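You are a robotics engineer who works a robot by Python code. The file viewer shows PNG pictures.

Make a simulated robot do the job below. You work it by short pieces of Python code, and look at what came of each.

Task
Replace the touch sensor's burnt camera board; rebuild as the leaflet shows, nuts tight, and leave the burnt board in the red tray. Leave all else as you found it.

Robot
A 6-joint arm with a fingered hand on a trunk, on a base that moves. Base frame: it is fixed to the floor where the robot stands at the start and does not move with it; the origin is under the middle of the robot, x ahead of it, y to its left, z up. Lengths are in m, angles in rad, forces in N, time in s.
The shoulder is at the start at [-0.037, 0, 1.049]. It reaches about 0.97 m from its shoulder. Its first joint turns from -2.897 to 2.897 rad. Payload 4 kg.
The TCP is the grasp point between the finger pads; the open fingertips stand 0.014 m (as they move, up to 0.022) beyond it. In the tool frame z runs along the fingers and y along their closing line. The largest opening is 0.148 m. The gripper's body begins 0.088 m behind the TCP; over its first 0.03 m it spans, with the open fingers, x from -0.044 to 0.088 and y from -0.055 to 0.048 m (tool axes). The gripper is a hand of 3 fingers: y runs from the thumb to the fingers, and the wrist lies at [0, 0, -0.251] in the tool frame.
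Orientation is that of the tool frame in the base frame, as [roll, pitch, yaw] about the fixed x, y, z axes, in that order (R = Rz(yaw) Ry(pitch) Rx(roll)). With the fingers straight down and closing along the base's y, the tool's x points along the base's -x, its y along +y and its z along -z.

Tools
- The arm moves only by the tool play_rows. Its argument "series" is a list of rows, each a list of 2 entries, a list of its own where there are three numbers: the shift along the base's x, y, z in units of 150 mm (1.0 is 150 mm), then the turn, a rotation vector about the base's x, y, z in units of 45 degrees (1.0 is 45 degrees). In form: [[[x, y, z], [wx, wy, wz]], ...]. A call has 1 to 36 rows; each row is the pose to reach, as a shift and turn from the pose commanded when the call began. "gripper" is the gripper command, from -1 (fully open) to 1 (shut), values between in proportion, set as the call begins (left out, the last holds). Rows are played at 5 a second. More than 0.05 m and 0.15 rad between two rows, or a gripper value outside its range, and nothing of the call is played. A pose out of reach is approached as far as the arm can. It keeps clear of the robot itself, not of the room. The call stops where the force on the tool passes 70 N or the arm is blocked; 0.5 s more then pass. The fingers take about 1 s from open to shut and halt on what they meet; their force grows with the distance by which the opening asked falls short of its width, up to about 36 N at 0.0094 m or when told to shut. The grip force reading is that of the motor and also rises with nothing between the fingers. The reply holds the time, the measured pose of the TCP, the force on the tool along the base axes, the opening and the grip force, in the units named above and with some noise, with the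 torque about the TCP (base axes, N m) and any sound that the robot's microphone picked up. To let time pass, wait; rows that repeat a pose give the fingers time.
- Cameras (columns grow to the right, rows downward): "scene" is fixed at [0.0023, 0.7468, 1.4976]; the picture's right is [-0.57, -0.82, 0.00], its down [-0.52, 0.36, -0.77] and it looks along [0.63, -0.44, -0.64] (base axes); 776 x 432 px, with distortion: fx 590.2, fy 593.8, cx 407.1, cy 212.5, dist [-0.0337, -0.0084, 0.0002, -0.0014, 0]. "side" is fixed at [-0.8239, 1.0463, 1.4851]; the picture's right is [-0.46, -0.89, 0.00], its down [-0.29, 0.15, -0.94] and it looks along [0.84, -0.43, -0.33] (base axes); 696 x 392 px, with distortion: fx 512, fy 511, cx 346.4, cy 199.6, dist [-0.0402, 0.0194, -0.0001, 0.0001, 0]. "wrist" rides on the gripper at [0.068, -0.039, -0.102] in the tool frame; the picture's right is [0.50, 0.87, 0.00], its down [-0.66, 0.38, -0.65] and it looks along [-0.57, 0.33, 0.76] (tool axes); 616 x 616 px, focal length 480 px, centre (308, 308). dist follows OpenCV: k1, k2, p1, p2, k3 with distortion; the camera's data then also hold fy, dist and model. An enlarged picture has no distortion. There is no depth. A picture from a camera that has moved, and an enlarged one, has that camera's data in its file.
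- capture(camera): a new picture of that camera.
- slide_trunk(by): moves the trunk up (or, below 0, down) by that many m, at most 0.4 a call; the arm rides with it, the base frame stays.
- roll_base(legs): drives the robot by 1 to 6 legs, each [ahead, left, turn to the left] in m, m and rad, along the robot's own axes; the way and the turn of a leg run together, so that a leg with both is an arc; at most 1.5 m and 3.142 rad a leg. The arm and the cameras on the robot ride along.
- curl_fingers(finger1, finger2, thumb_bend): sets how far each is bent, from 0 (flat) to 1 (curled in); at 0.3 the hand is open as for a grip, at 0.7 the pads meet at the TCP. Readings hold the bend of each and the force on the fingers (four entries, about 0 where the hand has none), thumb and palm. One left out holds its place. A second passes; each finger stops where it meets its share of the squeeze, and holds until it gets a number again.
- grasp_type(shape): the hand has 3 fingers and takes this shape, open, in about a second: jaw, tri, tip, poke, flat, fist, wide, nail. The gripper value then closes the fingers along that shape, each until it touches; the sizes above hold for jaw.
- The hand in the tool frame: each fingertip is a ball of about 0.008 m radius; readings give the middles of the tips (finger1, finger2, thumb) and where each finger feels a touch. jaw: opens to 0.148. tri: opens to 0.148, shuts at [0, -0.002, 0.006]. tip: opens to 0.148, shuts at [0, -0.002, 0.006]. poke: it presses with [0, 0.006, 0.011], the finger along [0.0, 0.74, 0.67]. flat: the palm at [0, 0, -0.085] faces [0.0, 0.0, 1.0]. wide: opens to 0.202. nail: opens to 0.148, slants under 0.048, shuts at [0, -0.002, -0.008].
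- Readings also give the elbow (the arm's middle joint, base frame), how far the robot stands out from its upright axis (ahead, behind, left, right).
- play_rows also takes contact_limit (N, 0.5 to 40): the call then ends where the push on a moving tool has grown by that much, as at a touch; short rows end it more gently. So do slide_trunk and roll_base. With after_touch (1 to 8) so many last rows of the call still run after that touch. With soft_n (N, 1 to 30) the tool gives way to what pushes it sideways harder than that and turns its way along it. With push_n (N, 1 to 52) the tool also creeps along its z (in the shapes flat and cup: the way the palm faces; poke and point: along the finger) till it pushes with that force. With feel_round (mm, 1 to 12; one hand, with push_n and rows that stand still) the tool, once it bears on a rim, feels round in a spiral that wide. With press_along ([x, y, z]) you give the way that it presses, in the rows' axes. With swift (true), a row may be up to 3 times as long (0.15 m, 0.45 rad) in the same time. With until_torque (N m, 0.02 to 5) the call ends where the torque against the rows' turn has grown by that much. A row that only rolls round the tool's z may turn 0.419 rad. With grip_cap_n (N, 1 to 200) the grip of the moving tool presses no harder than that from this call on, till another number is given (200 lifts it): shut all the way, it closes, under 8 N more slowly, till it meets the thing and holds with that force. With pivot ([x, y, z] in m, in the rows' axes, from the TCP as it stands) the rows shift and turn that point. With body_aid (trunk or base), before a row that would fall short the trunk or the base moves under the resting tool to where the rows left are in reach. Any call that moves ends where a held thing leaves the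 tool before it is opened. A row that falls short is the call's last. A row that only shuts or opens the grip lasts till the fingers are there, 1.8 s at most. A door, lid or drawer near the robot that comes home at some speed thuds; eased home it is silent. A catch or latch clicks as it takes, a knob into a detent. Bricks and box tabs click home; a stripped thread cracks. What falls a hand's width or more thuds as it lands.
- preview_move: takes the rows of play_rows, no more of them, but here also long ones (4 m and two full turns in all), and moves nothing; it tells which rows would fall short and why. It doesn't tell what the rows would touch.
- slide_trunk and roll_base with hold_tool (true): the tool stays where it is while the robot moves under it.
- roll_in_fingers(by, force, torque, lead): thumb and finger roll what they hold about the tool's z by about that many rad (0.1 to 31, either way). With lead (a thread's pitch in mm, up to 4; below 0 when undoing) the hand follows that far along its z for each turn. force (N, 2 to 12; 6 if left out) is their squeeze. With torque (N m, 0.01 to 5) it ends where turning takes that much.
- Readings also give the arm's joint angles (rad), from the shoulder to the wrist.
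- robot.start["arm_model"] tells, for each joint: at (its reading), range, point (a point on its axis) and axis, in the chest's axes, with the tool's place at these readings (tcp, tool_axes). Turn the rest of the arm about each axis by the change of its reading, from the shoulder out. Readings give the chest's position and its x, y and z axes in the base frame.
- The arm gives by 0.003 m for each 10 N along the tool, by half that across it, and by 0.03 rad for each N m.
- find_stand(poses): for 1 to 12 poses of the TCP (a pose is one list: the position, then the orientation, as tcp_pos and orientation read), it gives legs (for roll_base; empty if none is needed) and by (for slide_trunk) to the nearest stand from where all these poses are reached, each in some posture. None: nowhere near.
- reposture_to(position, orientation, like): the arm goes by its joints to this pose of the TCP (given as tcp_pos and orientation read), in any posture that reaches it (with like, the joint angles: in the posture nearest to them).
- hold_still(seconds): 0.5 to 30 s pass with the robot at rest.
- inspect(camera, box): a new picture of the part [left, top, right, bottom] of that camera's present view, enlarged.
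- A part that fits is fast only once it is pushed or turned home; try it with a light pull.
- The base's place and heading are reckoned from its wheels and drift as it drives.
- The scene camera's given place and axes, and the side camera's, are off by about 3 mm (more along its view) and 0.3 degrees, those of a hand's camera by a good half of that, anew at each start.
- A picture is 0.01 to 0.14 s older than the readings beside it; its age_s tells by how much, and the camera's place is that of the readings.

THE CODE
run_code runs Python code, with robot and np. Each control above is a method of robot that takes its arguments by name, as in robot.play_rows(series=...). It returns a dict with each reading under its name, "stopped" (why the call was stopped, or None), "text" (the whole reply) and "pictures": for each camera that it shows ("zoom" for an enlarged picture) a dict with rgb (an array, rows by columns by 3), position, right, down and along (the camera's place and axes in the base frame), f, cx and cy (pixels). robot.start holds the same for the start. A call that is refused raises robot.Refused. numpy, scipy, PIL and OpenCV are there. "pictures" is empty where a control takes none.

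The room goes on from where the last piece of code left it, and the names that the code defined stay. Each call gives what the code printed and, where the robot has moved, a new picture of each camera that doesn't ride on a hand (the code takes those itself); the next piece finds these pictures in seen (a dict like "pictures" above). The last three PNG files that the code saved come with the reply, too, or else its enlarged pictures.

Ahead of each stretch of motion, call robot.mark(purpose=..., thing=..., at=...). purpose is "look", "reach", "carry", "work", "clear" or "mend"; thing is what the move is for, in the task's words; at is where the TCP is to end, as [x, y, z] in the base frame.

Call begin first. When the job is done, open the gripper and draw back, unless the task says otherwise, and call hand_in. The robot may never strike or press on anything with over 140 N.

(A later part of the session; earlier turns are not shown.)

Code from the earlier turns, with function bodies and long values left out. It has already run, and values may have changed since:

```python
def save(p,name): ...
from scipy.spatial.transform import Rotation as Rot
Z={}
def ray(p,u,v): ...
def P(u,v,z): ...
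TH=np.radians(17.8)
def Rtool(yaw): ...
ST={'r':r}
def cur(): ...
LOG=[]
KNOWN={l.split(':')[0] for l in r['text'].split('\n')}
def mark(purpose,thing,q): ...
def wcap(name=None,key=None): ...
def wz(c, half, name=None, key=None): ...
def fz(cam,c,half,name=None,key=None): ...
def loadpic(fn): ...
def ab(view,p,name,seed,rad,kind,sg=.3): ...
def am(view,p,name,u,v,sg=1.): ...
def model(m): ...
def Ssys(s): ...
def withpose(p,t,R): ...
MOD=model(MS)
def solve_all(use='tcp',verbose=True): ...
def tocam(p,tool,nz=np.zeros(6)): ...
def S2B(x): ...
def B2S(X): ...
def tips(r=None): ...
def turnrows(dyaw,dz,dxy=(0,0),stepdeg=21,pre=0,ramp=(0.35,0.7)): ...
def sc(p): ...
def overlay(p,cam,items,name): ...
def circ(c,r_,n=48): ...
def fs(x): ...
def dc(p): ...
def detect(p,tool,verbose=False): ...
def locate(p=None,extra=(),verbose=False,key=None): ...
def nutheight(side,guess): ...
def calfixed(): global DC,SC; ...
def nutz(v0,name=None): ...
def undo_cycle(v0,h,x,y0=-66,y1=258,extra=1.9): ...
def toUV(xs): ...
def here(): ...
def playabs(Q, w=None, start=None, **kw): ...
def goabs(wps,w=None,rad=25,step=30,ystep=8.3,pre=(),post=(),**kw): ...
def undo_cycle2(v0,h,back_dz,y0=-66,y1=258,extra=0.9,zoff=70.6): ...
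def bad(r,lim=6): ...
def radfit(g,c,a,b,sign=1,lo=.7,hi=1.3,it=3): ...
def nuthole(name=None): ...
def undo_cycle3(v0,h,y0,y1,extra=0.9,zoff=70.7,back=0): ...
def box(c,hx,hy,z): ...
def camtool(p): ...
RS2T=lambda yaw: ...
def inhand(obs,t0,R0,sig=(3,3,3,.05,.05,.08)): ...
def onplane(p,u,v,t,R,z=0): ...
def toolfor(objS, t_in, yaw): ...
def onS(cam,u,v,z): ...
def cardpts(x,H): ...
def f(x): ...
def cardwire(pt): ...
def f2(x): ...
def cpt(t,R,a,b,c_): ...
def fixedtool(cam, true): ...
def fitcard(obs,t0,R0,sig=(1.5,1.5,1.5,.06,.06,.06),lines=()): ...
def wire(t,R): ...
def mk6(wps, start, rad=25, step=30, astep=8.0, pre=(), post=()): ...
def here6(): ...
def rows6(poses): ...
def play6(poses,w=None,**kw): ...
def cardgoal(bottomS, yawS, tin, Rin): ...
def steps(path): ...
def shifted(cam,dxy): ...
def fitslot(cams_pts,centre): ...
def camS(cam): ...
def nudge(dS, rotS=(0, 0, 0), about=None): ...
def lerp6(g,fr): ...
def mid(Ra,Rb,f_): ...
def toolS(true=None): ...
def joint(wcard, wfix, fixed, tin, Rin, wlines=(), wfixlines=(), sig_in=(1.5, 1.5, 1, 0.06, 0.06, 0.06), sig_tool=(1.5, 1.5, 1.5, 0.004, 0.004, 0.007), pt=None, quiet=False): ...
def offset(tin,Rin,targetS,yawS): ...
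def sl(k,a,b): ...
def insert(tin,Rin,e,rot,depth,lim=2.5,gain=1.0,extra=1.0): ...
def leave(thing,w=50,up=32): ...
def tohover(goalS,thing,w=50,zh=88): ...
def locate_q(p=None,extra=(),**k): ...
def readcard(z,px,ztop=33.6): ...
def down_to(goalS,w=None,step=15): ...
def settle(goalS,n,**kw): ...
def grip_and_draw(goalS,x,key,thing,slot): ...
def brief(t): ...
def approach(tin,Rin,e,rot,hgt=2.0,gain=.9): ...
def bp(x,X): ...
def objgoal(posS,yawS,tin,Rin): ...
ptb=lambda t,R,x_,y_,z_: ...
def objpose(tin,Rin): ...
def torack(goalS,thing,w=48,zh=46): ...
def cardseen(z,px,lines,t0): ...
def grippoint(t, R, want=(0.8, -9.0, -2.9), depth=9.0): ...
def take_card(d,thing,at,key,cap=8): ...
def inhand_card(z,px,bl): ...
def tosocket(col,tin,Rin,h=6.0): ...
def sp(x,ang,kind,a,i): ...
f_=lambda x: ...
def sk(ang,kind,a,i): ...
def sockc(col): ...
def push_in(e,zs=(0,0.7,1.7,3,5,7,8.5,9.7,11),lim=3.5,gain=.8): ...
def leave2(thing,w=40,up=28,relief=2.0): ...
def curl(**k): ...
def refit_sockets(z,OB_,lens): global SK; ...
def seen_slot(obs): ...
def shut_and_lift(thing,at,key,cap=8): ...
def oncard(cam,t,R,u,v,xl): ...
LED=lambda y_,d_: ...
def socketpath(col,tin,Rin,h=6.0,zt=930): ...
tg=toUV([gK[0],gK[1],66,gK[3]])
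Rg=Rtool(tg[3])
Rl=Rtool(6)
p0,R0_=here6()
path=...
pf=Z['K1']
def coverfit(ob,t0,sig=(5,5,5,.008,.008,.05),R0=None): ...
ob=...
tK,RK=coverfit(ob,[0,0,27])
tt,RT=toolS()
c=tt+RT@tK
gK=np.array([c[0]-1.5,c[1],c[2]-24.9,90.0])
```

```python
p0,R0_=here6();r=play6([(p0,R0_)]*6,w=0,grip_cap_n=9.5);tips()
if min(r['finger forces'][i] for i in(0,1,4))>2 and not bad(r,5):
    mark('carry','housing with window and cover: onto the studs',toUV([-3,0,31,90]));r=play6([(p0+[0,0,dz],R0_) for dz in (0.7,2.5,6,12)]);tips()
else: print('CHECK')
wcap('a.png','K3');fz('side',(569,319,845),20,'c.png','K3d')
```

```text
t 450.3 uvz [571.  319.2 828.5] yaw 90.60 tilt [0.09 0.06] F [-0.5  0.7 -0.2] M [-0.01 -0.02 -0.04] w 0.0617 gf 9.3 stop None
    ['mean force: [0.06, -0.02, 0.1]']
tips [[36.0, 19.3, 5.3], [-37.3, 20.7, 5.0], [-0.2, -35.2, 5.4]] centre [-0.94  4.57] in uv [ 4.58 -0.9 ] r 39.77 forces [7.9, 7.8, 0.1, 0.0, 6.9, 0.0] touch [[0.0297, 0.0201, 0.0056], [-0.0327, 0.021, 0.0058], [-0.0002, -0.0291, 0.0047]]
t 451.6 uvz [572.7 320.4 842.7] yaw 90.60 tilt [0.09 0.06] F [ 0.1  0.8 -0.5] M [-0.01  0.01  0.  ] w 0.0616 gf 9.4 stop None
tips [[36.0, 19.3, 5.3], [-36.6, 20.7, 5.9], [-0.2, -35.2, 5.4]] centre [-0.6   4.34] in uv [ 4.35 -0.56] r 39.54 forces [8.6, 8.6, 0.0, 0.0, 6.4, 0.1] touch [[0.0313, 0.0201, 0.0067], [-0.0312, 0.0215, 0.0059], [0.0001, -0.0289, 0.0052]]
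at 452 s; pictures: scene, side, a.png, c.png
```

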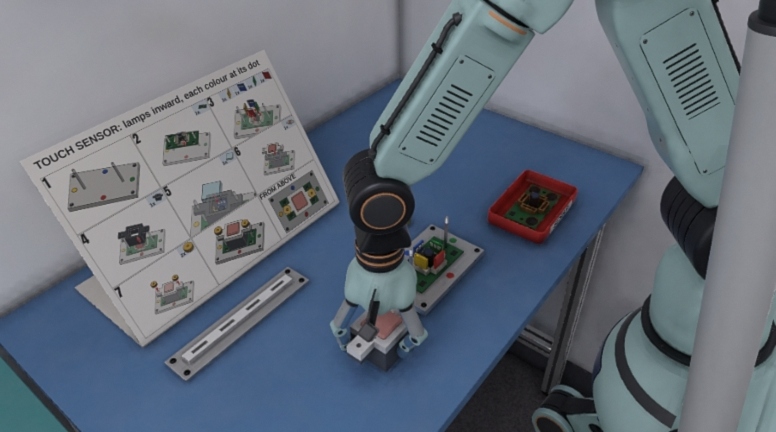

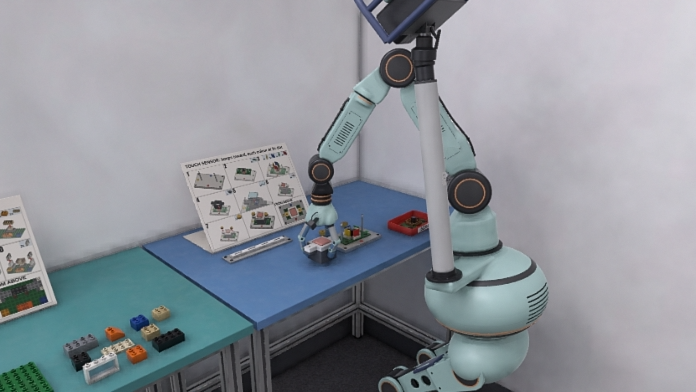

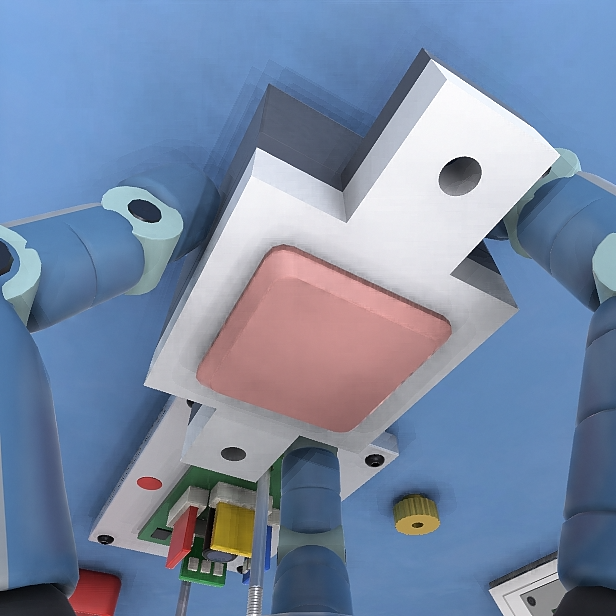

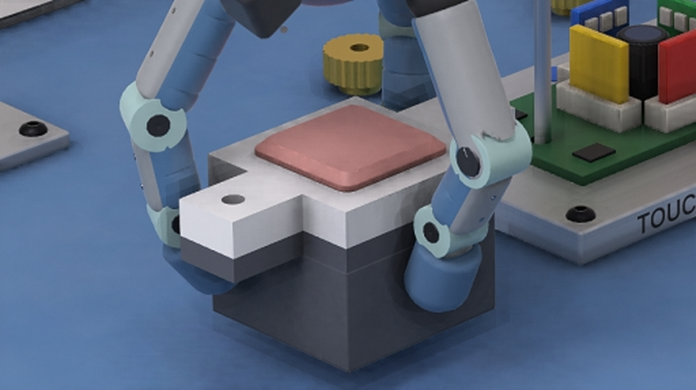

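```python
pf=Z['K3']
ob=[(pf,(-30.92,-30.92,0),144.5,386.5,.8),(pf,(-11.94,30.92,0),345.5,222.5,1.),(pf,(11.94,30.92,0),450.5,274.5,1.),(pf,(30.92,30.92,0),518.5,309.5,.8),(pf,(0,48,0),460.5,177.3,.8),(pf,(0,-48,0),233.5,454.3,.8),(pf,(11.94,58.8,0),559.5,155.5,.8),(pf,(11.94,-58.8,0),258.5,482.5,.8),(pf,(-11.94,-58.8,0),182.5,462.5,.8)]
tK,RK=coverfit(ob,[0,3,-25],sig=(3,3,3,.02,.02,.05))
ZC=56.55  # cover top when seated; the ears' underside is 18.5 below it
g=objgoal([0,0,69+18.5+6],0,tK,RK);p0,R0_=here6();zt=815.7+110
path=mk6([(np.r_[p0[:2],zt-18],R0_),(np.r_[p0[:2]+[12,-40],zt],mid(R0_,g[1],.4)),(np.r_[g[0][:2],zt],g[1]),g],(p0,R0_),rad=16,step=20,astep=7.3)
print(np.array([B2S(P(*(p_[0]/1000))) for p_ in path]).round(0))
```

```text
in hand at [ -1.36   2.   -27.21] rot deg [ 0.39 -0.17 -1.03] res [ 0.6 -0.   1.1  1.7 -1.3  0.2  1.3 -0.2 -0.8 -0.8  1.7  0.4  0.  -0.1 -1.8 -0.1 -1.  -0.5]
[[-49. 177.  36.]
 [-49. 177.  54.]
 [-49. 177.  73.]
 [-47. 172.  92.]
 [-42. 156. 102.]
 [-37. 138. 108.]
 [-32. 119. 110.]
 [-27. 100. 110.]
 [-22.  81. 110.]
 [-17.  62. 110.]
 [-13.  43. 110.]
 [ -8.  24. 110.]
 [ -3.   5. 106.]
 [ -2.   1.  87.]
 [ -2.   1.  73.]
 [ -2.   1.  66.]]
at 452 s; pictures: none, as the robot has not moved
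```

```python
r=play6(path);tips()
wcap('a.png','K4');x=locate(verbose=True);fz('side',(622,143,880),20,'c.png','K4d');fz('scene',(622,143,875),42,'b.png','K4s')
```

```text
t 455.2 uvz [620.  144.2 881.4] yaw 90.15 tilt [0.38 0.63] F [-0.8  0.2 -2.3] M [-0.    0.03  0.  ] w 0.0611 gf 8.9 stop None
tips [[36.1, 21.3, 5.8], [-36.8, 22.2, 6.1], [-0.8, -34.0, 5.6]] centre [-0.55  5.79] in uv [ 5.79 -0.53] r 39.79 forces [9.3, 9.0, 0.0, 0.1, 5.1, 0.1] touch [[0.0296, 0.0209, 0.006], [-0.0319, 0.022, 0.0061], [-0.0003, -0.0279, 0.0057]]
red [-0.9  0.9] [1.01 1.01] True
green [-6.3 -3.4] [1.73 1.97] False
scrFR [-1.4  4.2] [1.55 2.02] False
scrBL [-0.6  1.6] [1.04 1.01] True
located by ['red', 'scrBL'] tool in sensor frame [-1.5   1.01 65.3 ] yaw 89.44 tilt [0.38 0.63] err [ 0.15  0.35 -0.39] res 0.1
at 455 s; pictures: scene, side, a.png, c.png, b.png
```

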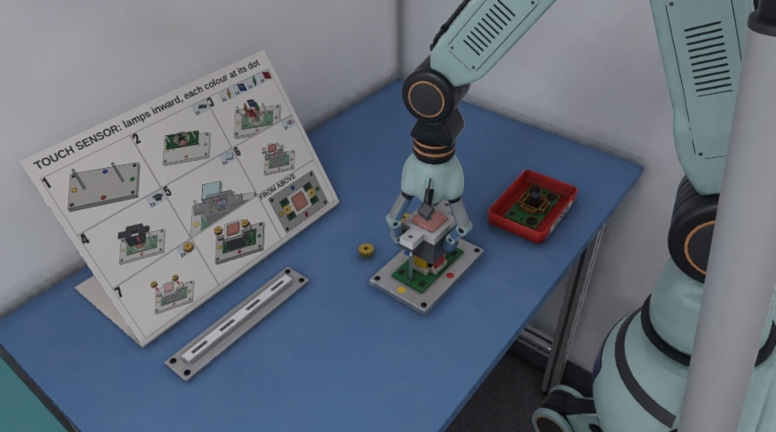

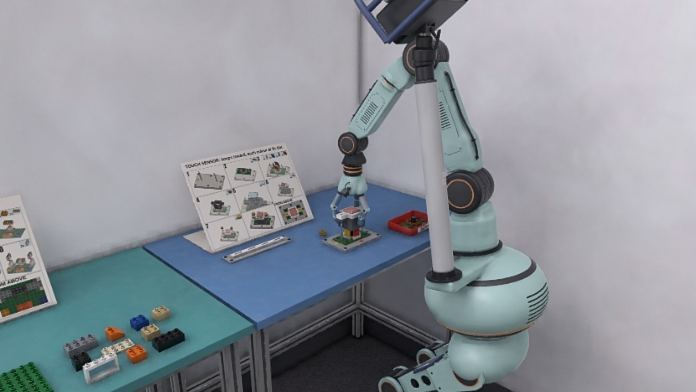

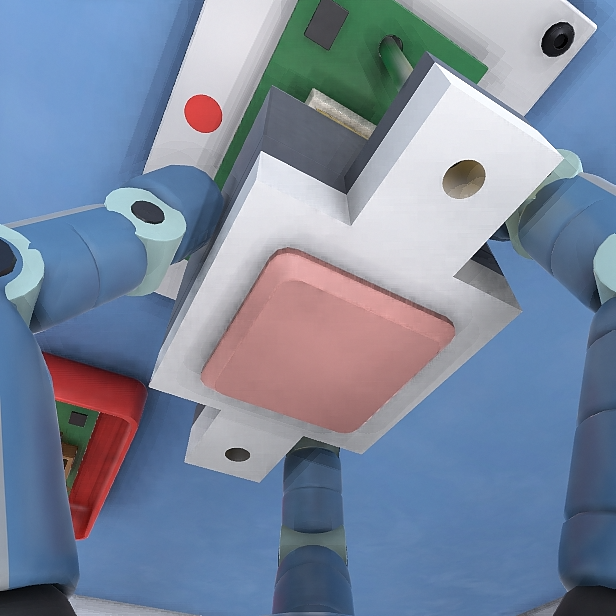

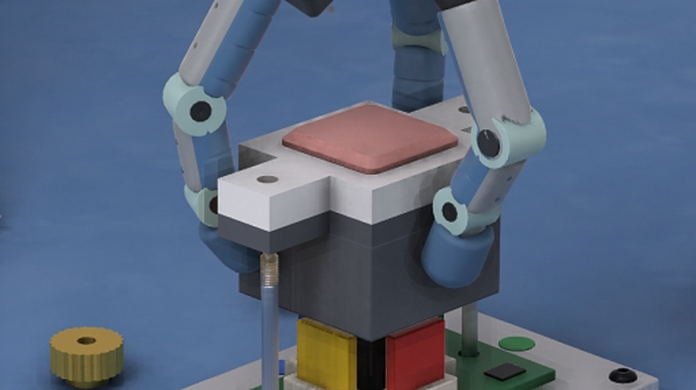

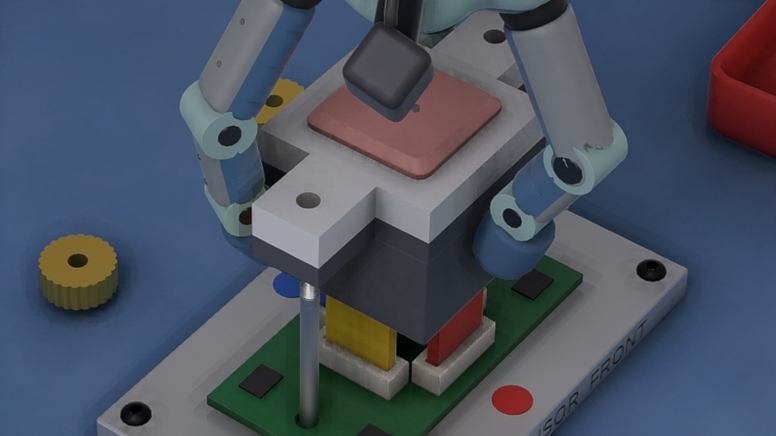

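```python
pf=Z['K4'];wf=[(p_,MOD[n],u-.5,v-.5,sg) for p_,n,u,v,sg in detect(pf,pf['tool'])]
wc=[(pf,(-30.92,-30.92,0),149,386,.8),(pf,(-11.94,30.92,0),351,225,1),(pf,(11.94,30.92,0),454,276,1),(pf,(30.92,30.92,0),523,311,.8),(pf,(0,48,0),463.7,179.3,.8),(pf,(0,-48,0),237.2,454.3,.8),(pf,(11.94,58.8,0),563,156,.8),(pf,(11.94,-58.8,0),261,483,.8),(pf,(-11.94,-58.8,0),185,463,.8),(pf,(30.92,-30.92,0),361,454,.8)]
tK,RK=joint(wc,wf,
 [(camS(dc(Z['K4d'])),[((0,-48,3.4),470,355),(MOD['green'],516,344),(MOD['scrFR'],622,377)],[((0,48,0),267,179),((11.94,58.8,0),218,178),((-11.94,58.8,0),271,196),((-30.92,30.92,0),373,191),((-30.92,30.92,-53.2),373,341),((-30.92,-30.92,-53.2),499,291),((30.92,30.92,-53.2),239,291)],1.5),
  (camS(sc(Z['K4s'])),[(MOD['red'],512,400),(MOD['scrBL'],135,414),(MOD['scrFR'],651,270),((0,48,3.4),309,422)],[((0,48,0),308,200),((0,-48,0),494,37),((11.94,58.8,0),252,205),((-11.94,58.8,0),319,236),((-30.92,30.92,0),430,211),((-30.92,30.92,-53.2),424,345)],1.2)],
 tK,RK,pt=ptb,sig_in=(1.5,1.5,1,.03,.03,.05))
c,e=objpose(tK,RK)
tt,RT=toolS();print('housing holes',[(tt+RT@ptb(tK,RK,0,y_,-18.5)-[0,y_,69]).round(2) for y_ in(48,-48)])
```

```text
tool err [ 0.27  0.23 -0.01] [-0.    0.18  0.01] in-hand change [0.09 0.99 0.01] [-0.2  0.  -0.1] foot sd [0.26 0.3  0.3 ] 
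 res [-0.3  1.1 -0.3  0.6 -1.2 -0.2 -0.1 -0.8  0.2 -1.3  0.8  0.8  0.6  1.5 -1.5 -0.4 -0.3 -0.8  1.5  0.4  0.4 -0.2 -0.6 -0.2  0.  -0.  -0.7 -1.  -0.1 -0.3  0.2
 -0.4  0.8 -0.   0.6  0.  -0.1  0.3  0.1 -0.9 -0.8  0.6  0.2  0.9 -0.3  0.8 -0.  -0.   0.  -0.1  1.6  0.1 -0.6  0.7  0.1 -1.3 -0.   0.3 -0.3 -0.6  0.4 -1.2
 -0.1  0.9 -0.4  0.8 -0.2  0.1]
object at [ 1.57 -0.53 92.69] turned [0.46 0.02 0.48] holes [ 1.17 -0.53 93.07] [ 1.98 -0.53 92.3 ]
housing holes [array([ 1.16, -0.38,  5.57]), array([ 1.97, -0.38,  4.8 ])]
at 455 s; pictures: none, as the robot has not moved
```

```python
a_=toolS()[1]@ptb(tK,RK,0,0,-18.5)
g=nudge((-1.57*.85,0.38*.85,0),-e,a_)
L=lerp6(g,(.6,1,1,1,1,1,1))
r=play6([(X-[0,0,dz],R) for (X,R),dz in zip(L,(0.6,1.8,3.5,5.3,7.5,10,13))],contact_limit=4);tips()
wcap('a.png','K5');x=locate();objpose(tK,RK);fz('side',(622,143,870),20,'c.png','K5d')
```

```text
t 456.9 uvz [617.7 145.  866.9] yaw 89.29 tilt [0.55 0.17] F [-0.  -1.  -1.4] M [ 0.03  0.02 -0.02] w 0.0611 gf 9.6 stop None
tips [[36.1, 21.3, 5.8], [-36.8, 22.2, 6.1], [-0.8, -34.0, 5.6]] centre [-0.55  5.79] in uv [ 5.78 -0.62] r 39.79 forces [9.7, 9.5, 0.0, 0.1, 4.9, 0.0] touch [[0.0317, 0.0208, 0.0063], [-0.0311, 0.022, 0.0059], [-0.0001, -0.0271, 0.0055]]
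located by ['red', 'scrBL'] tool in sensor frame [-2.25  1.12 52.24] yaw 88.52 tilt [0.59 0.18] err [ 1.75 -0.41  1.05] res 0.1
object at [ 0.43 -0.3  79.47] turned [ 0.01 -0.36 -0.39] holes [ 0.75 -0.3  79.48] [ 0.11 -0.3  79.46]
at 457 s; pictures: scene, side, a.png, c.png
```

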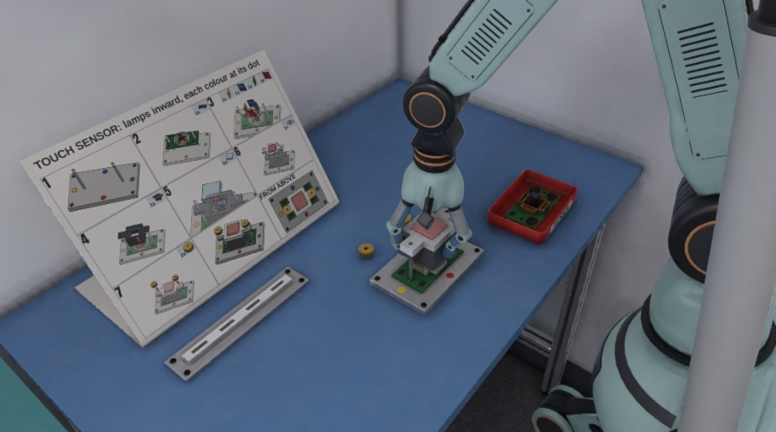

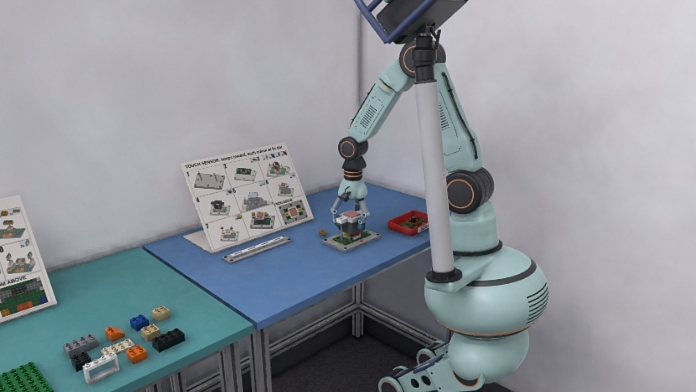

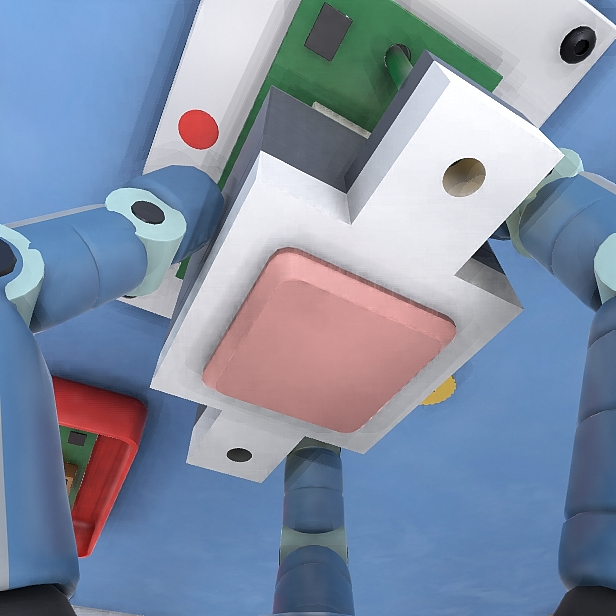

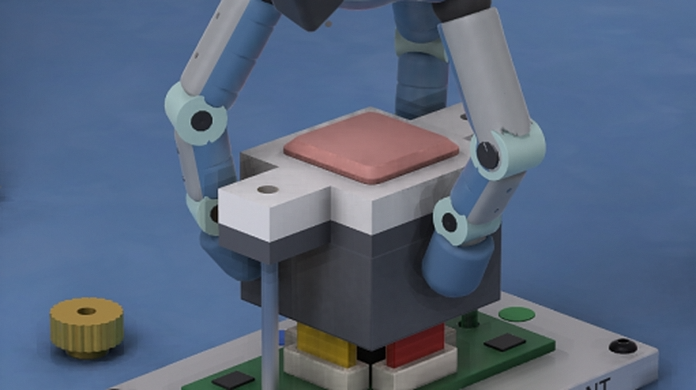

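```python
g=nudge((-0.35,0.25,0))
r=play6([(g[0]-[0,0,dz],g[1]) for dz in (1.5,4,7.5,11,14,17,19.5,21.5,23,24.5,26)],contact_limit=6);tips()
wcap('a.png','K6');x=locate();objpose(tK,RK);fz('side',(622,143,850),20,'c.png','K6d');fz('scene',(622,143,850),42,'b.png','K6s')
```

```text
t 459.9 uvz [618.2 145.1 844. ] yaw 89.34 tilt [0.55 0.17] F [0.5 0.  0.2] M [-0.06  0.02 -0.01] w 0.0618 gf 9.2 stop stopped in row 11: the force on the tool changed by as much as was asked; the commanded pose now lies on the row's line, as far along as the tool got
    ["stopped in row 11: the force on the tool changed by as much as was asked; the commanded pose now lies on the row's line, as far along as the tool got"]
tips [[36.1, 21.3, 5.8], [-36.1, 21.6, 4.8], [-0.8, -34.0, 5.6]] centre [-0.07  5.47] in uv [ 5.47 -0.13] r 39.48 forces [10.2, 10.4, 0.0, 0.0, 4.1, 0.0] touch [[0.0303, 0.0204, 0.0052], [-0.0319, 0.0221, 0.0056], [0.0002, -0.0274, 0.0052]]
located by ['scrFR'] tool in sensor frame [-2.84  1.15 28.74] yaw 88.71 tilt [0.55 0.14] err [ 0.61 -0.42  0.45] res 0.1
object at [-0.14 -0.25 55.97] turned [-0.03 -0.32 -0.2 ] holes [ 0.03 -0.25 55.95] [-0.31 -0.25 55.99]
at 460 s; pictures: scene, side, a.png, c.png, b.png
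```

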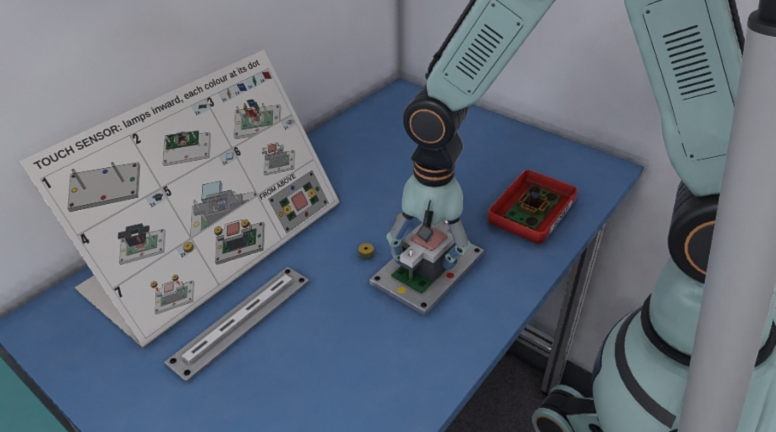

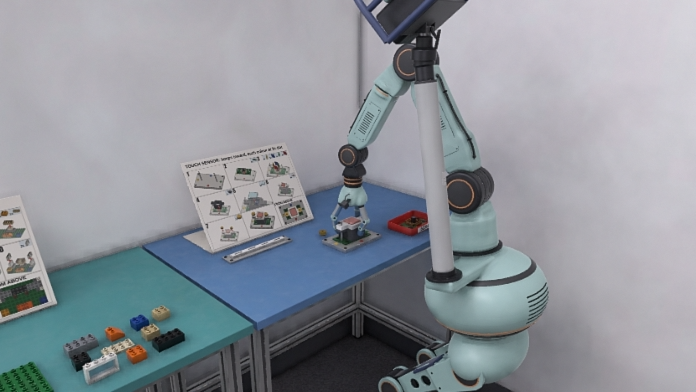

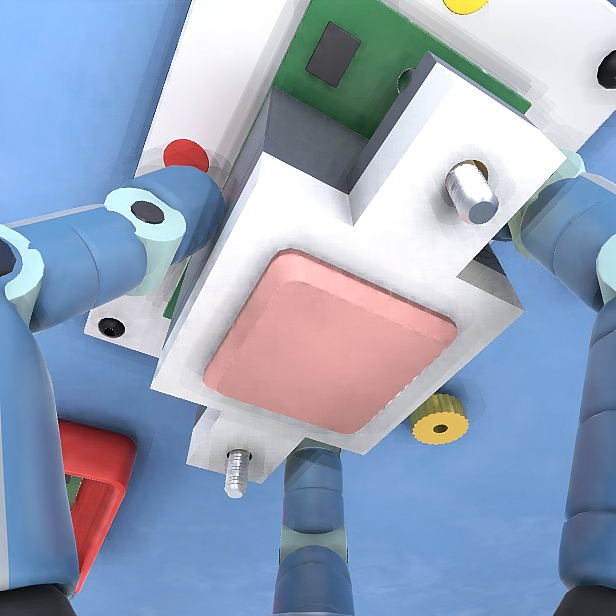

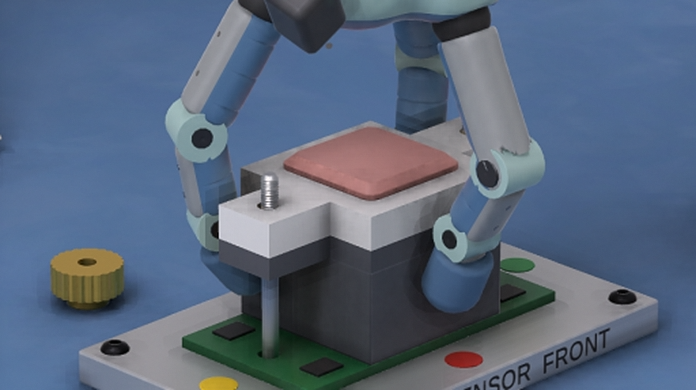

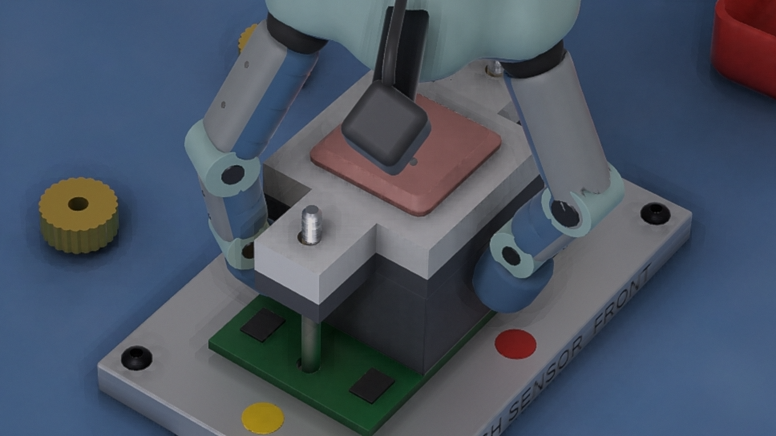

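```python
import json
def brief2(i,t):
    d={l.split(':')[0]:l.split(':',1)[1] for l in t.split('\n') if ':' in l}
    p=np.array(json.loads(d['tcp_pos']));o=json.loads(d['orientation']);R=Rot.from_euler('xyz',o).as_matrix()
    y=(np.degrees(np.arctan2(R[1,0],R[0,0])-TH)+80)%360-80
    ex=[l for l in t.split('\n') if l.split(':')[0] not in KNOWN and not l.startswith(('joints allow','touch','mean force'))]
    print(i,d['t'],B2S(p).round(1),'y%.0f'%y,'F',d['contact_force'],'Mz',json.loads(d['moment'])[2],'w',d['gripper_width'],'gf',d['gripper_force'],'ff',[json.loads(d['finger forces'])[k] for k in(0,1,4)],[e_[:170] for e_ in ex])
for i,t in enumerate(LOG[:52]):
    try: brief2(i,t)
    except Exception as e_: print(i,t[:100])
```

```text
0  4.7 [ -2.8 -47.5  97.8] y180 F  [0.5, 0.5, -0.6] Mz -0.03 w  0.0718 gf  0.0 ff [0.0, 0.0, 0.0] []
1  6.4 [ -3.2 -48.9  75.1] y180 F  [0.1, -1.0, 0.2] Mz 0.05 w  0.0303 gf  0.2 ff [0.0, 0.3, 0.1] []
2  24.2 [ -0.5 -46.4  72.8] y-66 F  [-0.4, -0.7, 0.4] Mz -0.03 w  0.0321 gf  0.0 ff [0.1, 0.1, 0.1] []
3  25.4 [ -0.8 -47.4  72.1] y-66 F  [1.2, 0.2, 0.1] Mz -0.02 w  0.0204 gf  9.9 ff [7.7, 7.2, 9.2] []
4  29.6 [  0.2 -48.6  77.5] y258 F  [2.8, -2.1, 5.2] Mz -0.01 w  0.0172 gf  13.9 ff [11.2, 12.1, 12.1] []
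5  35.2 [ -0.4 -47.6  76. ] y-66 F  [0.9, 0.0, -0.1] Mz 0.01 w  0.0315 gf  0.1 ff [0.0, 0.1, 0.0] []
6  36.4 [  0.6 -46.5  71.3] y-66 F  [-0.3, -1.0, -0.4] Mz -0.01 w  0.0253 gf  5.7 ff [5.1, 3.6, 3.9] []
7  40.4 [ -0.2 -46.8  72.2] y258 F  [0.9, -1.1, -0.6] Mz -0.02 w  0.0239 gf  6.4 ff [5.2, 3.4, 4.7] []
8  44.8 [ -0.1 -46.1  73.7] y-66 F  [0.7, 0.3, -0.7] Mz -0.02 w  0.028 gf  0.0 ff [0.0, 0.1, 0.0] []
9  49.8 [  0.  -46.   74.2] y258 F  [-1.0, 0.4, 0.6] Mz -0.03 w  0.0225 gf  8.8 ff [8.1, 7.4, 5.9] []
10  54.5 [  0.4 -47.3  73.6] y-66 F  [-0.4, -0.8, 0.0] Mz 0.01 w  0.0275 gf  0.0 ff [0.0, 0.1, 0.0] []
11  59.7 [  0.7 -47.3  75. ] y258 F  [0.6, 0.7, -2.5] Mz 0.02 w  0.0217 gf  7.0 ff [5.1, 5.5, 5.1] []
12  64.3 [  0.9 -47.6  75.2] y-66 F  [0.7, 0.2, 0.7] Mz -0.01 w  0.0283 gf  0.0 ff [0.0, 0.0, 0.1] []
13  69.3 [  0.7 -45.9  77.2] y258 F  [1.6, -2.2, -0.4] Mz 0.03 w  0.0238 gf  7.2 ff [6.0, 5.3, 5.7] []
14  74.1 [102.2 -64.7  11.7] y120 F  [0.7, -0.7, -0.7] Mz 0.0 w  0.0229 gf  6.8 ff [5.1, 6.3, 4.8] []
15  76.1 [100.2 -66.1   2.8] y120 F  [-0.9, 0.5, 0.6] Mz -0.02 w  0.0233 gf  7.3 ff [5.8, 6.9, 4.8] ["stopped in row 7: the force on the tool changed by as much as was asked; the commanded pose now lies on the row's line, as far along as the tool got"]
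16  81.8 [-0.3 46.7 72.5] y-31 F  [1.2, 0.0, -0.2] Mz -0.02 w  0.0301 gf  0.1 ff [0.0, 0.0, 0.0] []
17  82.9 [ 0.5 48.9 70.5] y-30 F  [0.0, -0.5, 0.4] Mz -0.04 w  0.02 gf  7.6 ff [7.6, 5.9, 5.6] []
18  86.8 [-2.1 50.8 71.5] y258 F  [-4.2, 5.0, -0.3] Mz -0.31 w  0.0187 gf  7.8 ff [16.1, 5.3, 13.6] []
19  92.2 [-0.6 48.8 71.8] y-30 F  [-0.1, -0.1, 0.6] Mz 0.0 w  0.0285 gf  0.0 ff [0.0, 0.0, 0.0] []
20  94.0 [-0.2 50.4 70.8] y-30 F  [-0.9, -0.2, -0.8] Mz 0.01 w  0.0208 gf  15.1 ff [14.5, 11.9, 12.8] []
21  95.9 [-3.  47.8 69.2] y25 F  [-6.5, -6.7, -0.5] Mz -0.05 w  0.0206 gf  22.0 ff [22.5, 21.4, 21.2] []
22  100.2 [ 3.6 51.2 72.6] y258 F  [2.5, 5.7, -3.3] Mz -0.01 w  0.0207 gf  0.1 ff [6.2, 9.3, 8.1] []
23  105.6 [-1.7 48.3 77.5] y-62 F  [-7.9, 0.0, 8.9] Mz 0.06 w  0.0261 gf  0.0 ff [0.0, 6.1, 6.9] ['out of reach, approached as far as the arm can: row 19 (row 19: joint 6 at its end (1 is at the shoulder); short by 0.002 m and 0.087 rad)']
24  110.2 [ 1.7 48.  78.4] y258 F  [-4.9, 1.3, 26.3] Mz -0.02 w  0.0244 gf  4.8 ff [5.6, 13.3, 12.2] []
25  114.5 [ 2.4 47.  71.5] y-54 F  [-0.1, 0.4, 0.3] Mz 0.01 w  0.0336 gf  0.1 ff [0.8, 0.0, 0.1] []
26  115.5 [ 0.3 48.7 70.8] y-54 F  [2.2, -2.6, 0.2] Mz 0.05 w  0.0235 gf  5.1 ff [4.6, 3.1, 3.1] []
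27  119.6 [-0.9 48.9 72.6] y271 F  [-0.4, 0.2, -3.0] Mz -0.06 w  0.0228 gf  7.0 ff [5.5, 3.9, 5.4] []
28  124.4 [-0.5 48.9 72.7] y-52 F  [-0.3, -0.4, 0.0] Mz 0.0 w  0.0298 gf  0.0 ff [0.1, 0.1, 0.0] []
29  129.5 [-0.4 49.2 73. ] y272 F  [-0.4, 0.0, 1.3] Mz -0.04 w  0.0233 gf  4.4 ff [3.9, 3.5, 3.8] []
30  134.3 [ 0.9 48.9 73.7] y-52 F  [-0.4, -0.5, -0.7] Mz 0.06 w  0.0291 gf  0.1 ff [0.0, 0.0, 0.0] []
31  139.2 [ 0.6 49.2 73.7] y272 F  [-0.9, 0.6, -0.5] Mz -0.01 w  0.0222 gf  7.1 ff [7.0, 5.8, 5.1] []
32  144.0 [ 0.2 48.9 74.1] y-53 F  [-0.7, 0.5, 0.3] Mz 0.02 w  0.0314 gf  0.0 ff [0.0, 0.1, 0.1] []
33  149.1 [ 2.1 48.2 75.7] y272 F  [0.0, 0.5, -1.2] Mz -0.02 w  0.0223 gf  4.7 ff [4.4, 4.1, 3.4] []
34  152.9 [103.8  35.5   7.8] y180 F  [-0.1, 0.1, -0.6] Mz 0.01 w  0.0224 gf  5.1 ff [4.2, 4.1, 3.3] []
35  154.9 [104.   34.7   0.4] y180 F  [-0.1, -0.7, 0.7] Mz -0.06 w  0.0221 gf  5.8 ff [4.6, 4.9, 4.0] ["stopped in row 6: the force on the tool changed by as much as was asked; the commanded pose now lies on the row's line, as far along as the tool got"]
36  156.7 [104.1  35.4  19.8] y180 F  [-0.8, -0.4, 1.1] Mz -0.01 w  0.0326 gf  0.1 ff [0.0, 0.1, 0.0] []
37  159.9 [ 0.2  0.9 49.3] y91 F  [-0.1, 0.0, 0.5] Mz 0.01 w  0.0954 gf  0.0 ff [0.1, 0.1, 0.0] []
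38  161.5 [-0.9  0.8 46.6] y91 F  [-0.4, -1.3, 0.3] Mz -0.03 w  0.0654 gf  8.1 ff [0.5, 0.5, 0.8] []
39  163.0 [-1.1  0.8 54.6] y91 F  [-0.2, 1.0, -1.9] Mz -0.03 w  0.0624 gf  9.1 ff [7.0, 7.3, 5.8] []
40  167.9 [-49.2 176.   40.5] y91 F  [0.0, -0.3, 0.1] Mz 0.01 w  0.0621 gf  9.3 ff [8.6, 8.7, 4.9] []
41  169.7 [-50.2 176.5  30.8] y91 F  [-0.3, 0.1, -1.9] Mz -0.02 w  0.0621 gf  9.4 ff [8.9, 8.7, 4.5] []
42  172.8 [-0.8  0.6 73.8] y91 F  [0.3, -0.4, -0.2] Mz -0.02 w  0.0617 gf  9.1 ff [8.6, 8.8, 3.5] []
43  174.7 [-2.2  0.6 55.8] y91 F  [0.9, 0.0, -0.8] Mz -0.01 w  0.0617 gf  9.1 ff [9.0, 9.4, 3.4] []
44  176.1 [-1.5  0.2 47. ] y91 F  [-0.6, -1.0, 1.2] Mz -0.03 w  0.0618 gf  9.1 ff [9.1, 9.6, 3.3] []
45  178.3 [-0.9 -1.4 32.4] y90 F  [0.3, 0.6, -0.2] Mz 0.0 w  0.08 gf  0.1 ff [0.0, 0.0, 0.1] []
46  179.8 [-1.1 -0.  31.8] y91 F  [-0.6, 0.0, -0.6] Mz 0.02 w  0.0609 gf  8.6 ff [6.2, 5.9, 7.0] []
47  182.0 [-0.6  0.4 83.8] y91 F  [-0.6, 0.0, -1.0] Mz 0.0 w  0.0606 gf  8.7 ff [6.5, 6.3, 6.8] []
48  185.8 [-50.6 178.2  23.9] y91 F  [0.3, 0.7, -0.3] Mz 0.0 w  0.0607 gf  8.9 ff [6.7, 5.8, 6.5] []
49  187.4 [-50.7 176.7  14.2] y91 F  [0.3, -0.5, 0.9] Mz 0.03 w  0.0608 gf  9.1 ff [7.1, 6.7, 6.6] []
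50  190.0 [-49.6 177.3  78.8] y91 F  [-0.5, 0.7, -0.4] Mz -0.01 w  0.0929 gf  0.1 ff [0.1, 0.0, 0.1] []
51  192.2 [-9.7  1.2 87.4] y151 F  [-0.8, -0.1, -0.3] Mz 0.02 w  0.0436 gf  0.1 ff [0.0, 0.0, 0.0] []
at 460 s; pictures: none, as the robot has not moved
```

```python
p0,R0_=here6();mark('clear','housing with window and cover',p0+[0,0,58])
r=play6([(p0+[0,0,dz],R0_) for dz in (0,0.3,0.8,2,8,22,40,53,58)],w=88);tips()
wcap('a.png','K7');x=locate()
gN=np.array([100.6,-65.8,1.8,170.0]);tg=toUV([gN[0],gN[1],26,gN[3]]);Rg=Rtool(tg[3]);p0,R0_=here6()
mark('reach','first knurled nut',toUV(gN))
path=mk6([(p0+[55,-30,4],mid(R0_,Rg,.45)),(tg[:3]+[-3,2,32],mid(R0_,Rg,.9)),(tg[:3],Rg)],(p0,R0_),rad=25,step=26,astep=7.6)
r=play6(path,w=42);tips()
wcap(None,'M0');wz((308,225),60,'b.png','M0z');fz('side',(622,143,850),20,'c.png','K7d')
```

```text
t 463.0 uvz [618.9 144.4 901.5] yaw 89.34 tilt [0.67 0.16] F [-0.3  0.4  0.1] M [ 0.01 -0.03  0.  ] w 0.0886 gf 0.0 stop None
tips [[44.8, 26.0, 5.8], [-45.0, 26.5, 6.3], [-0.1, -51.8, 6.0]] centre [-0.25  0.14] in uv [ 0.14 -0.25] r 51.94 forces [0.0, 0.1, 0.0, 0.0, 0.0, 0.1] touch None
located by ['red', 'scrFR', 'scrBL', 'scrBR'] tool in sensor frame [-2.43  1.03 85.22] yaw 88.55 tilt [0.57 0.29] err [ 0.39  0.08 -0.57] res 1.5
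t 466.0 uvz [722.5  78.4 841.4] yaw 170.71 tilt [ 0.22 -0.07] F [-0.  -0.1 -0.4] M [ 0.02 -0.03  0.  ] w 0.0425 gf 0.0 stop None
tips [[24.5, 15.0, 5.8], [-24.9, 13.2, 6.2], [-0.5, -29.7, 6.4]] centre [ 0.34 -0.83] in uv [-0.47 -0.76] r 28.88 forces [0.0, 0.0, 0.0, 0.0, 0.1, 0.0] touch None
at 466 s; pictures: scene, side, a.png, b.png, c.png
```

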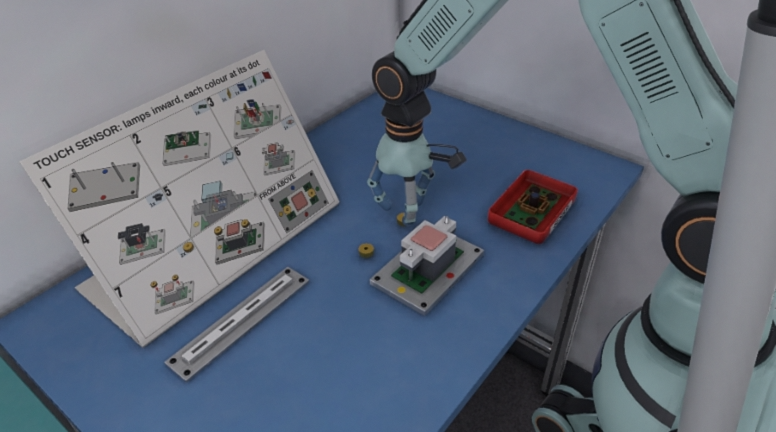

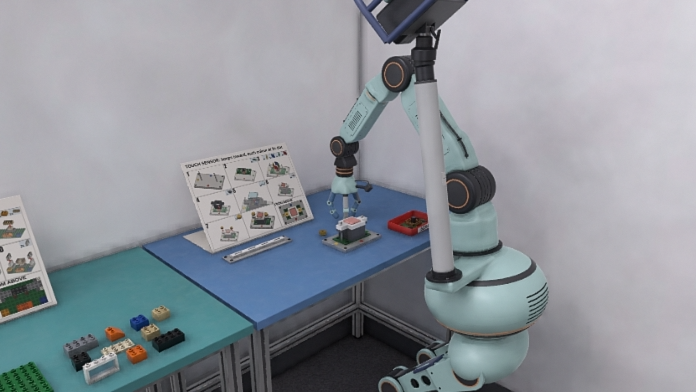

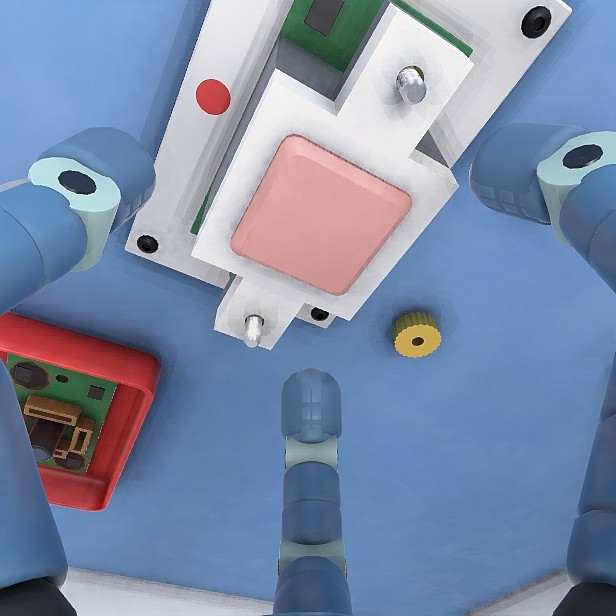

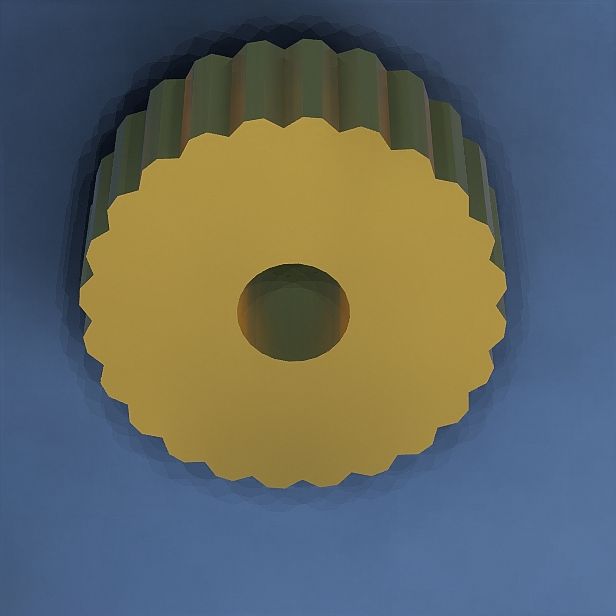

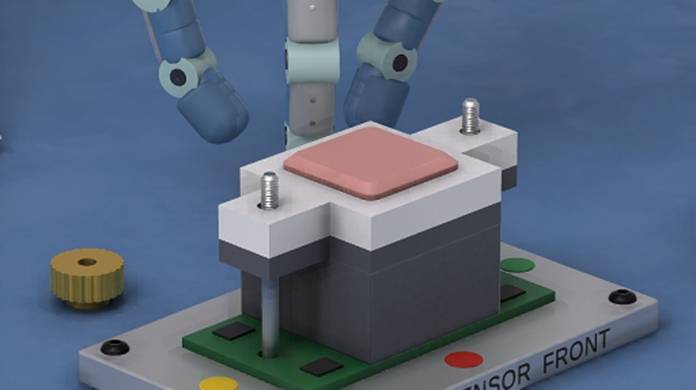

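```python
def nutin(z,u,v,wpx=None,zt=None):
    cw=camtool(z);o,d=ray(cw,u+.5,v+.5)
    if wpx: X=o+d*(z['f']*24.9/wpx)/(d@cw['along']);print('by size',X.round(2))
    if zt is not None: X=o+d*(zt-o[2])/d[2];print('by height',X.round(2))
    return X
ST['true']=cur();tt,RT=toolS()
X=nutin(Z['M0z'],293.5,312,427,tt[2]-1.6);print(tt+RT@X)
d=RT@(X-[0,0,0.3]);g=nudge(d);p0,R0_=here6()
r=play6(mk6([(np.r_[g[0][:2],p0[2]-10],R0_),g],(p0,R0_),rad=8,step=11));tips()
wcap('a.png','M1');wz((308,265),60,'b.png','M1z')
```

```text
by size [-0.35 -2.37 21.64]
by height [-1.64 -1.65 24.09]
[101.2273 -68.4725   1.6077]
t 467.1 uvz [724.9  78.1 818.1] yaw 170.60 tilt [ 0.22 -0.07] F [ 0.2 -0.2  0.2] M [ 0.02 -0.02  0.02] w 0.0425 gf 0.0 stop None
tips [[24.5, 15.0, 5.8], [-24.9, 13.2, 6.2], [-0.5, -29.7, 6.4]] centre [ 0.34 -0.83] in uv [-0.48 -0.76] r 28.88 forces [0.0, 0.0, 0.0, 0.0, 0.0, 0.0] touch None
at 467 s; pictures: scene, side, a.png, b.png
```

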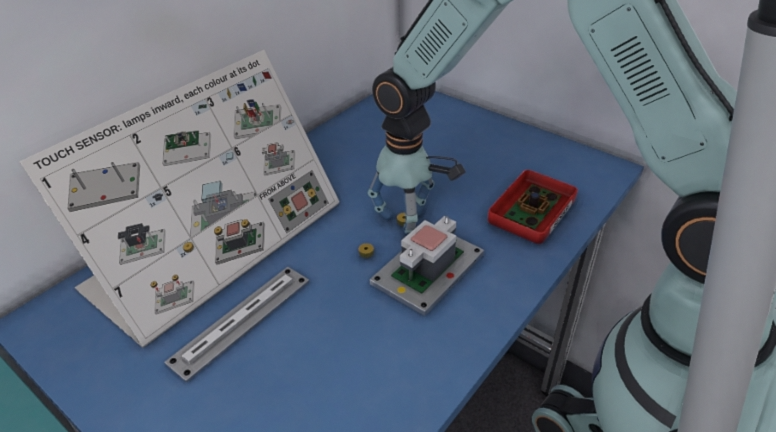

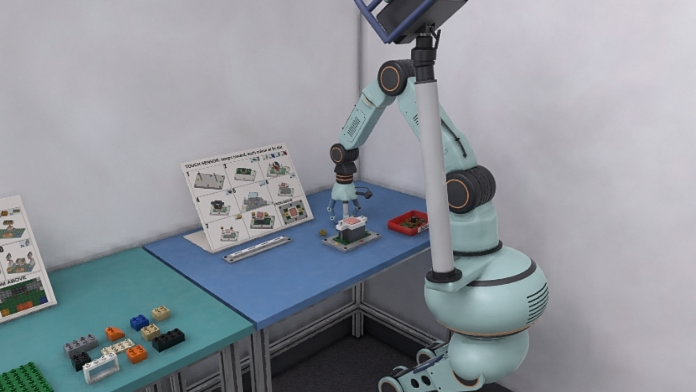

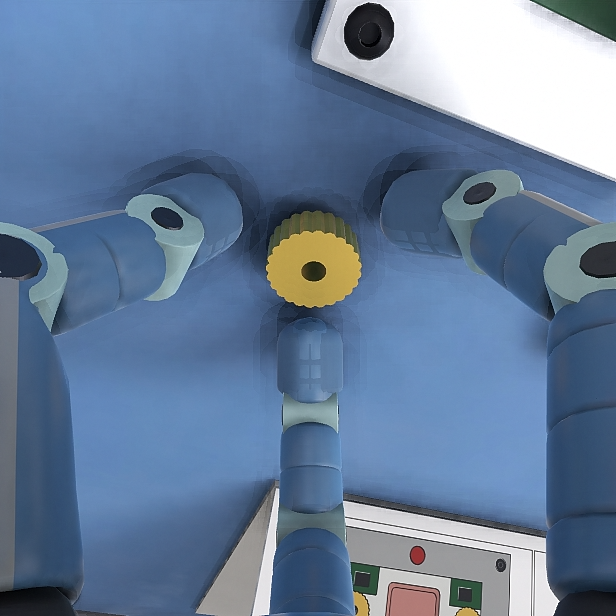

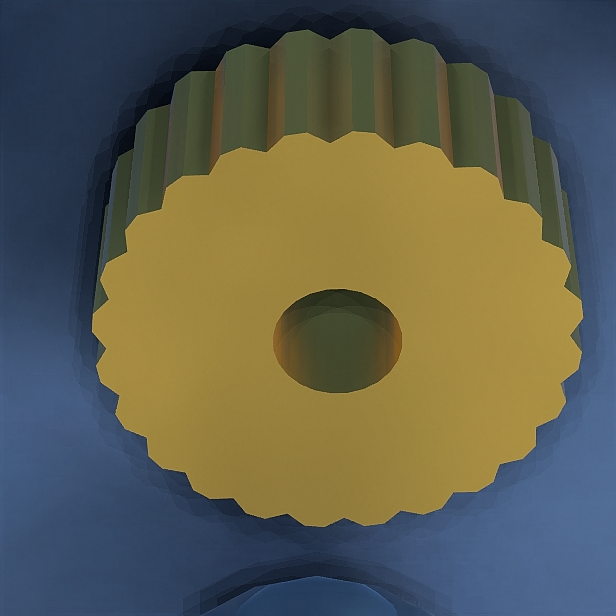

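```python
X=nutin(Z['M1z'],337.5,341,491);x=locate(Z['M1'],verbose=True);tt,RT=toolS();print(tt+RT@X)
d=RT@np.array([X[0],X[1],0]);print(d)
g=nudge(d*.7+[0,0,0.5]);r=play6([g]*6,w=0,grip_cap_n=7);tips()
if min(r['finger forces'][i] for i in(0,1,4))>1.2 and not bad(r,5):
    mark('carry','first knurled nut: onto the right stud',toUV([0,-48,75,258]));p0,R0_=here6();r=play6([(p0+[0,0,dz],R0_) for dz in (0.7,3,8,16)]);tips()
else: print('CHECK')
wcap('a.png','M2');wz((308,265),60,'b.png','M2z')
```

```text
by size [ 1.51 -0.76 -2.39]
located by [] tool in sensor frame [102.25 -66.82   2.39] yaw 169.79 tilt [ 0.22 -0.07] err [0. 0. 0.] res None
[100.6182 -67.306    4.7812]
[-1.6177 -0.4847 -0.0056]
t 468.7 uvz [721.5  77.2 819.2] yaw 170.60 tilt [ 0.45 -0.11] F [ 0.8  0.6 -0.5] M [ 0.02 -0.02  0.02] w 0.0203 gf 6.7 stop None
    ['mean force: [-0.03, 0.21, 0.13]']
tips [[14.2, 7.9, 5.9], [-17.2, 9.2, 6.1], [0.3, -16.4, 6.2]] centre [-1.82  0.94] in uv [1.94 0.63] r 17.46 forces [5.1, 5.4, 0.1, 0.1, 4.4, 0.0] touch [[0.0085, 0.006, 0.0062], [-0.0114, 0.0073, 0.006], [-0.0022, -0.0124, 0.0065]]
t 469.9 uvz [723.4  77.9 835.7] yaw 170.60 tilt [ 0.45 -0.11] F [ 0.1 -0.  -0.3] M [-0.03 -0.01  0.  ] w 0.0213 gf 7.1 stop None
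tips [[14.2, 7.9, 5.9], [-17.2, 9.9, 5.5], [0.6, -16.8, 4.5]] centre [-2.02  0.74] in uv [2.11 0.4 ] r 17.73 forces [6.3, 6.8, 0.1, 0.0, 5.0, 0.1] touch [[0.0091, 0.0065, 0.0061], [-0.0122, 0.007, 0.0051], [-0.0017, -0.0116, 0.0045]]
at 470 s; pictures: scene, side, a.png, b.png
```

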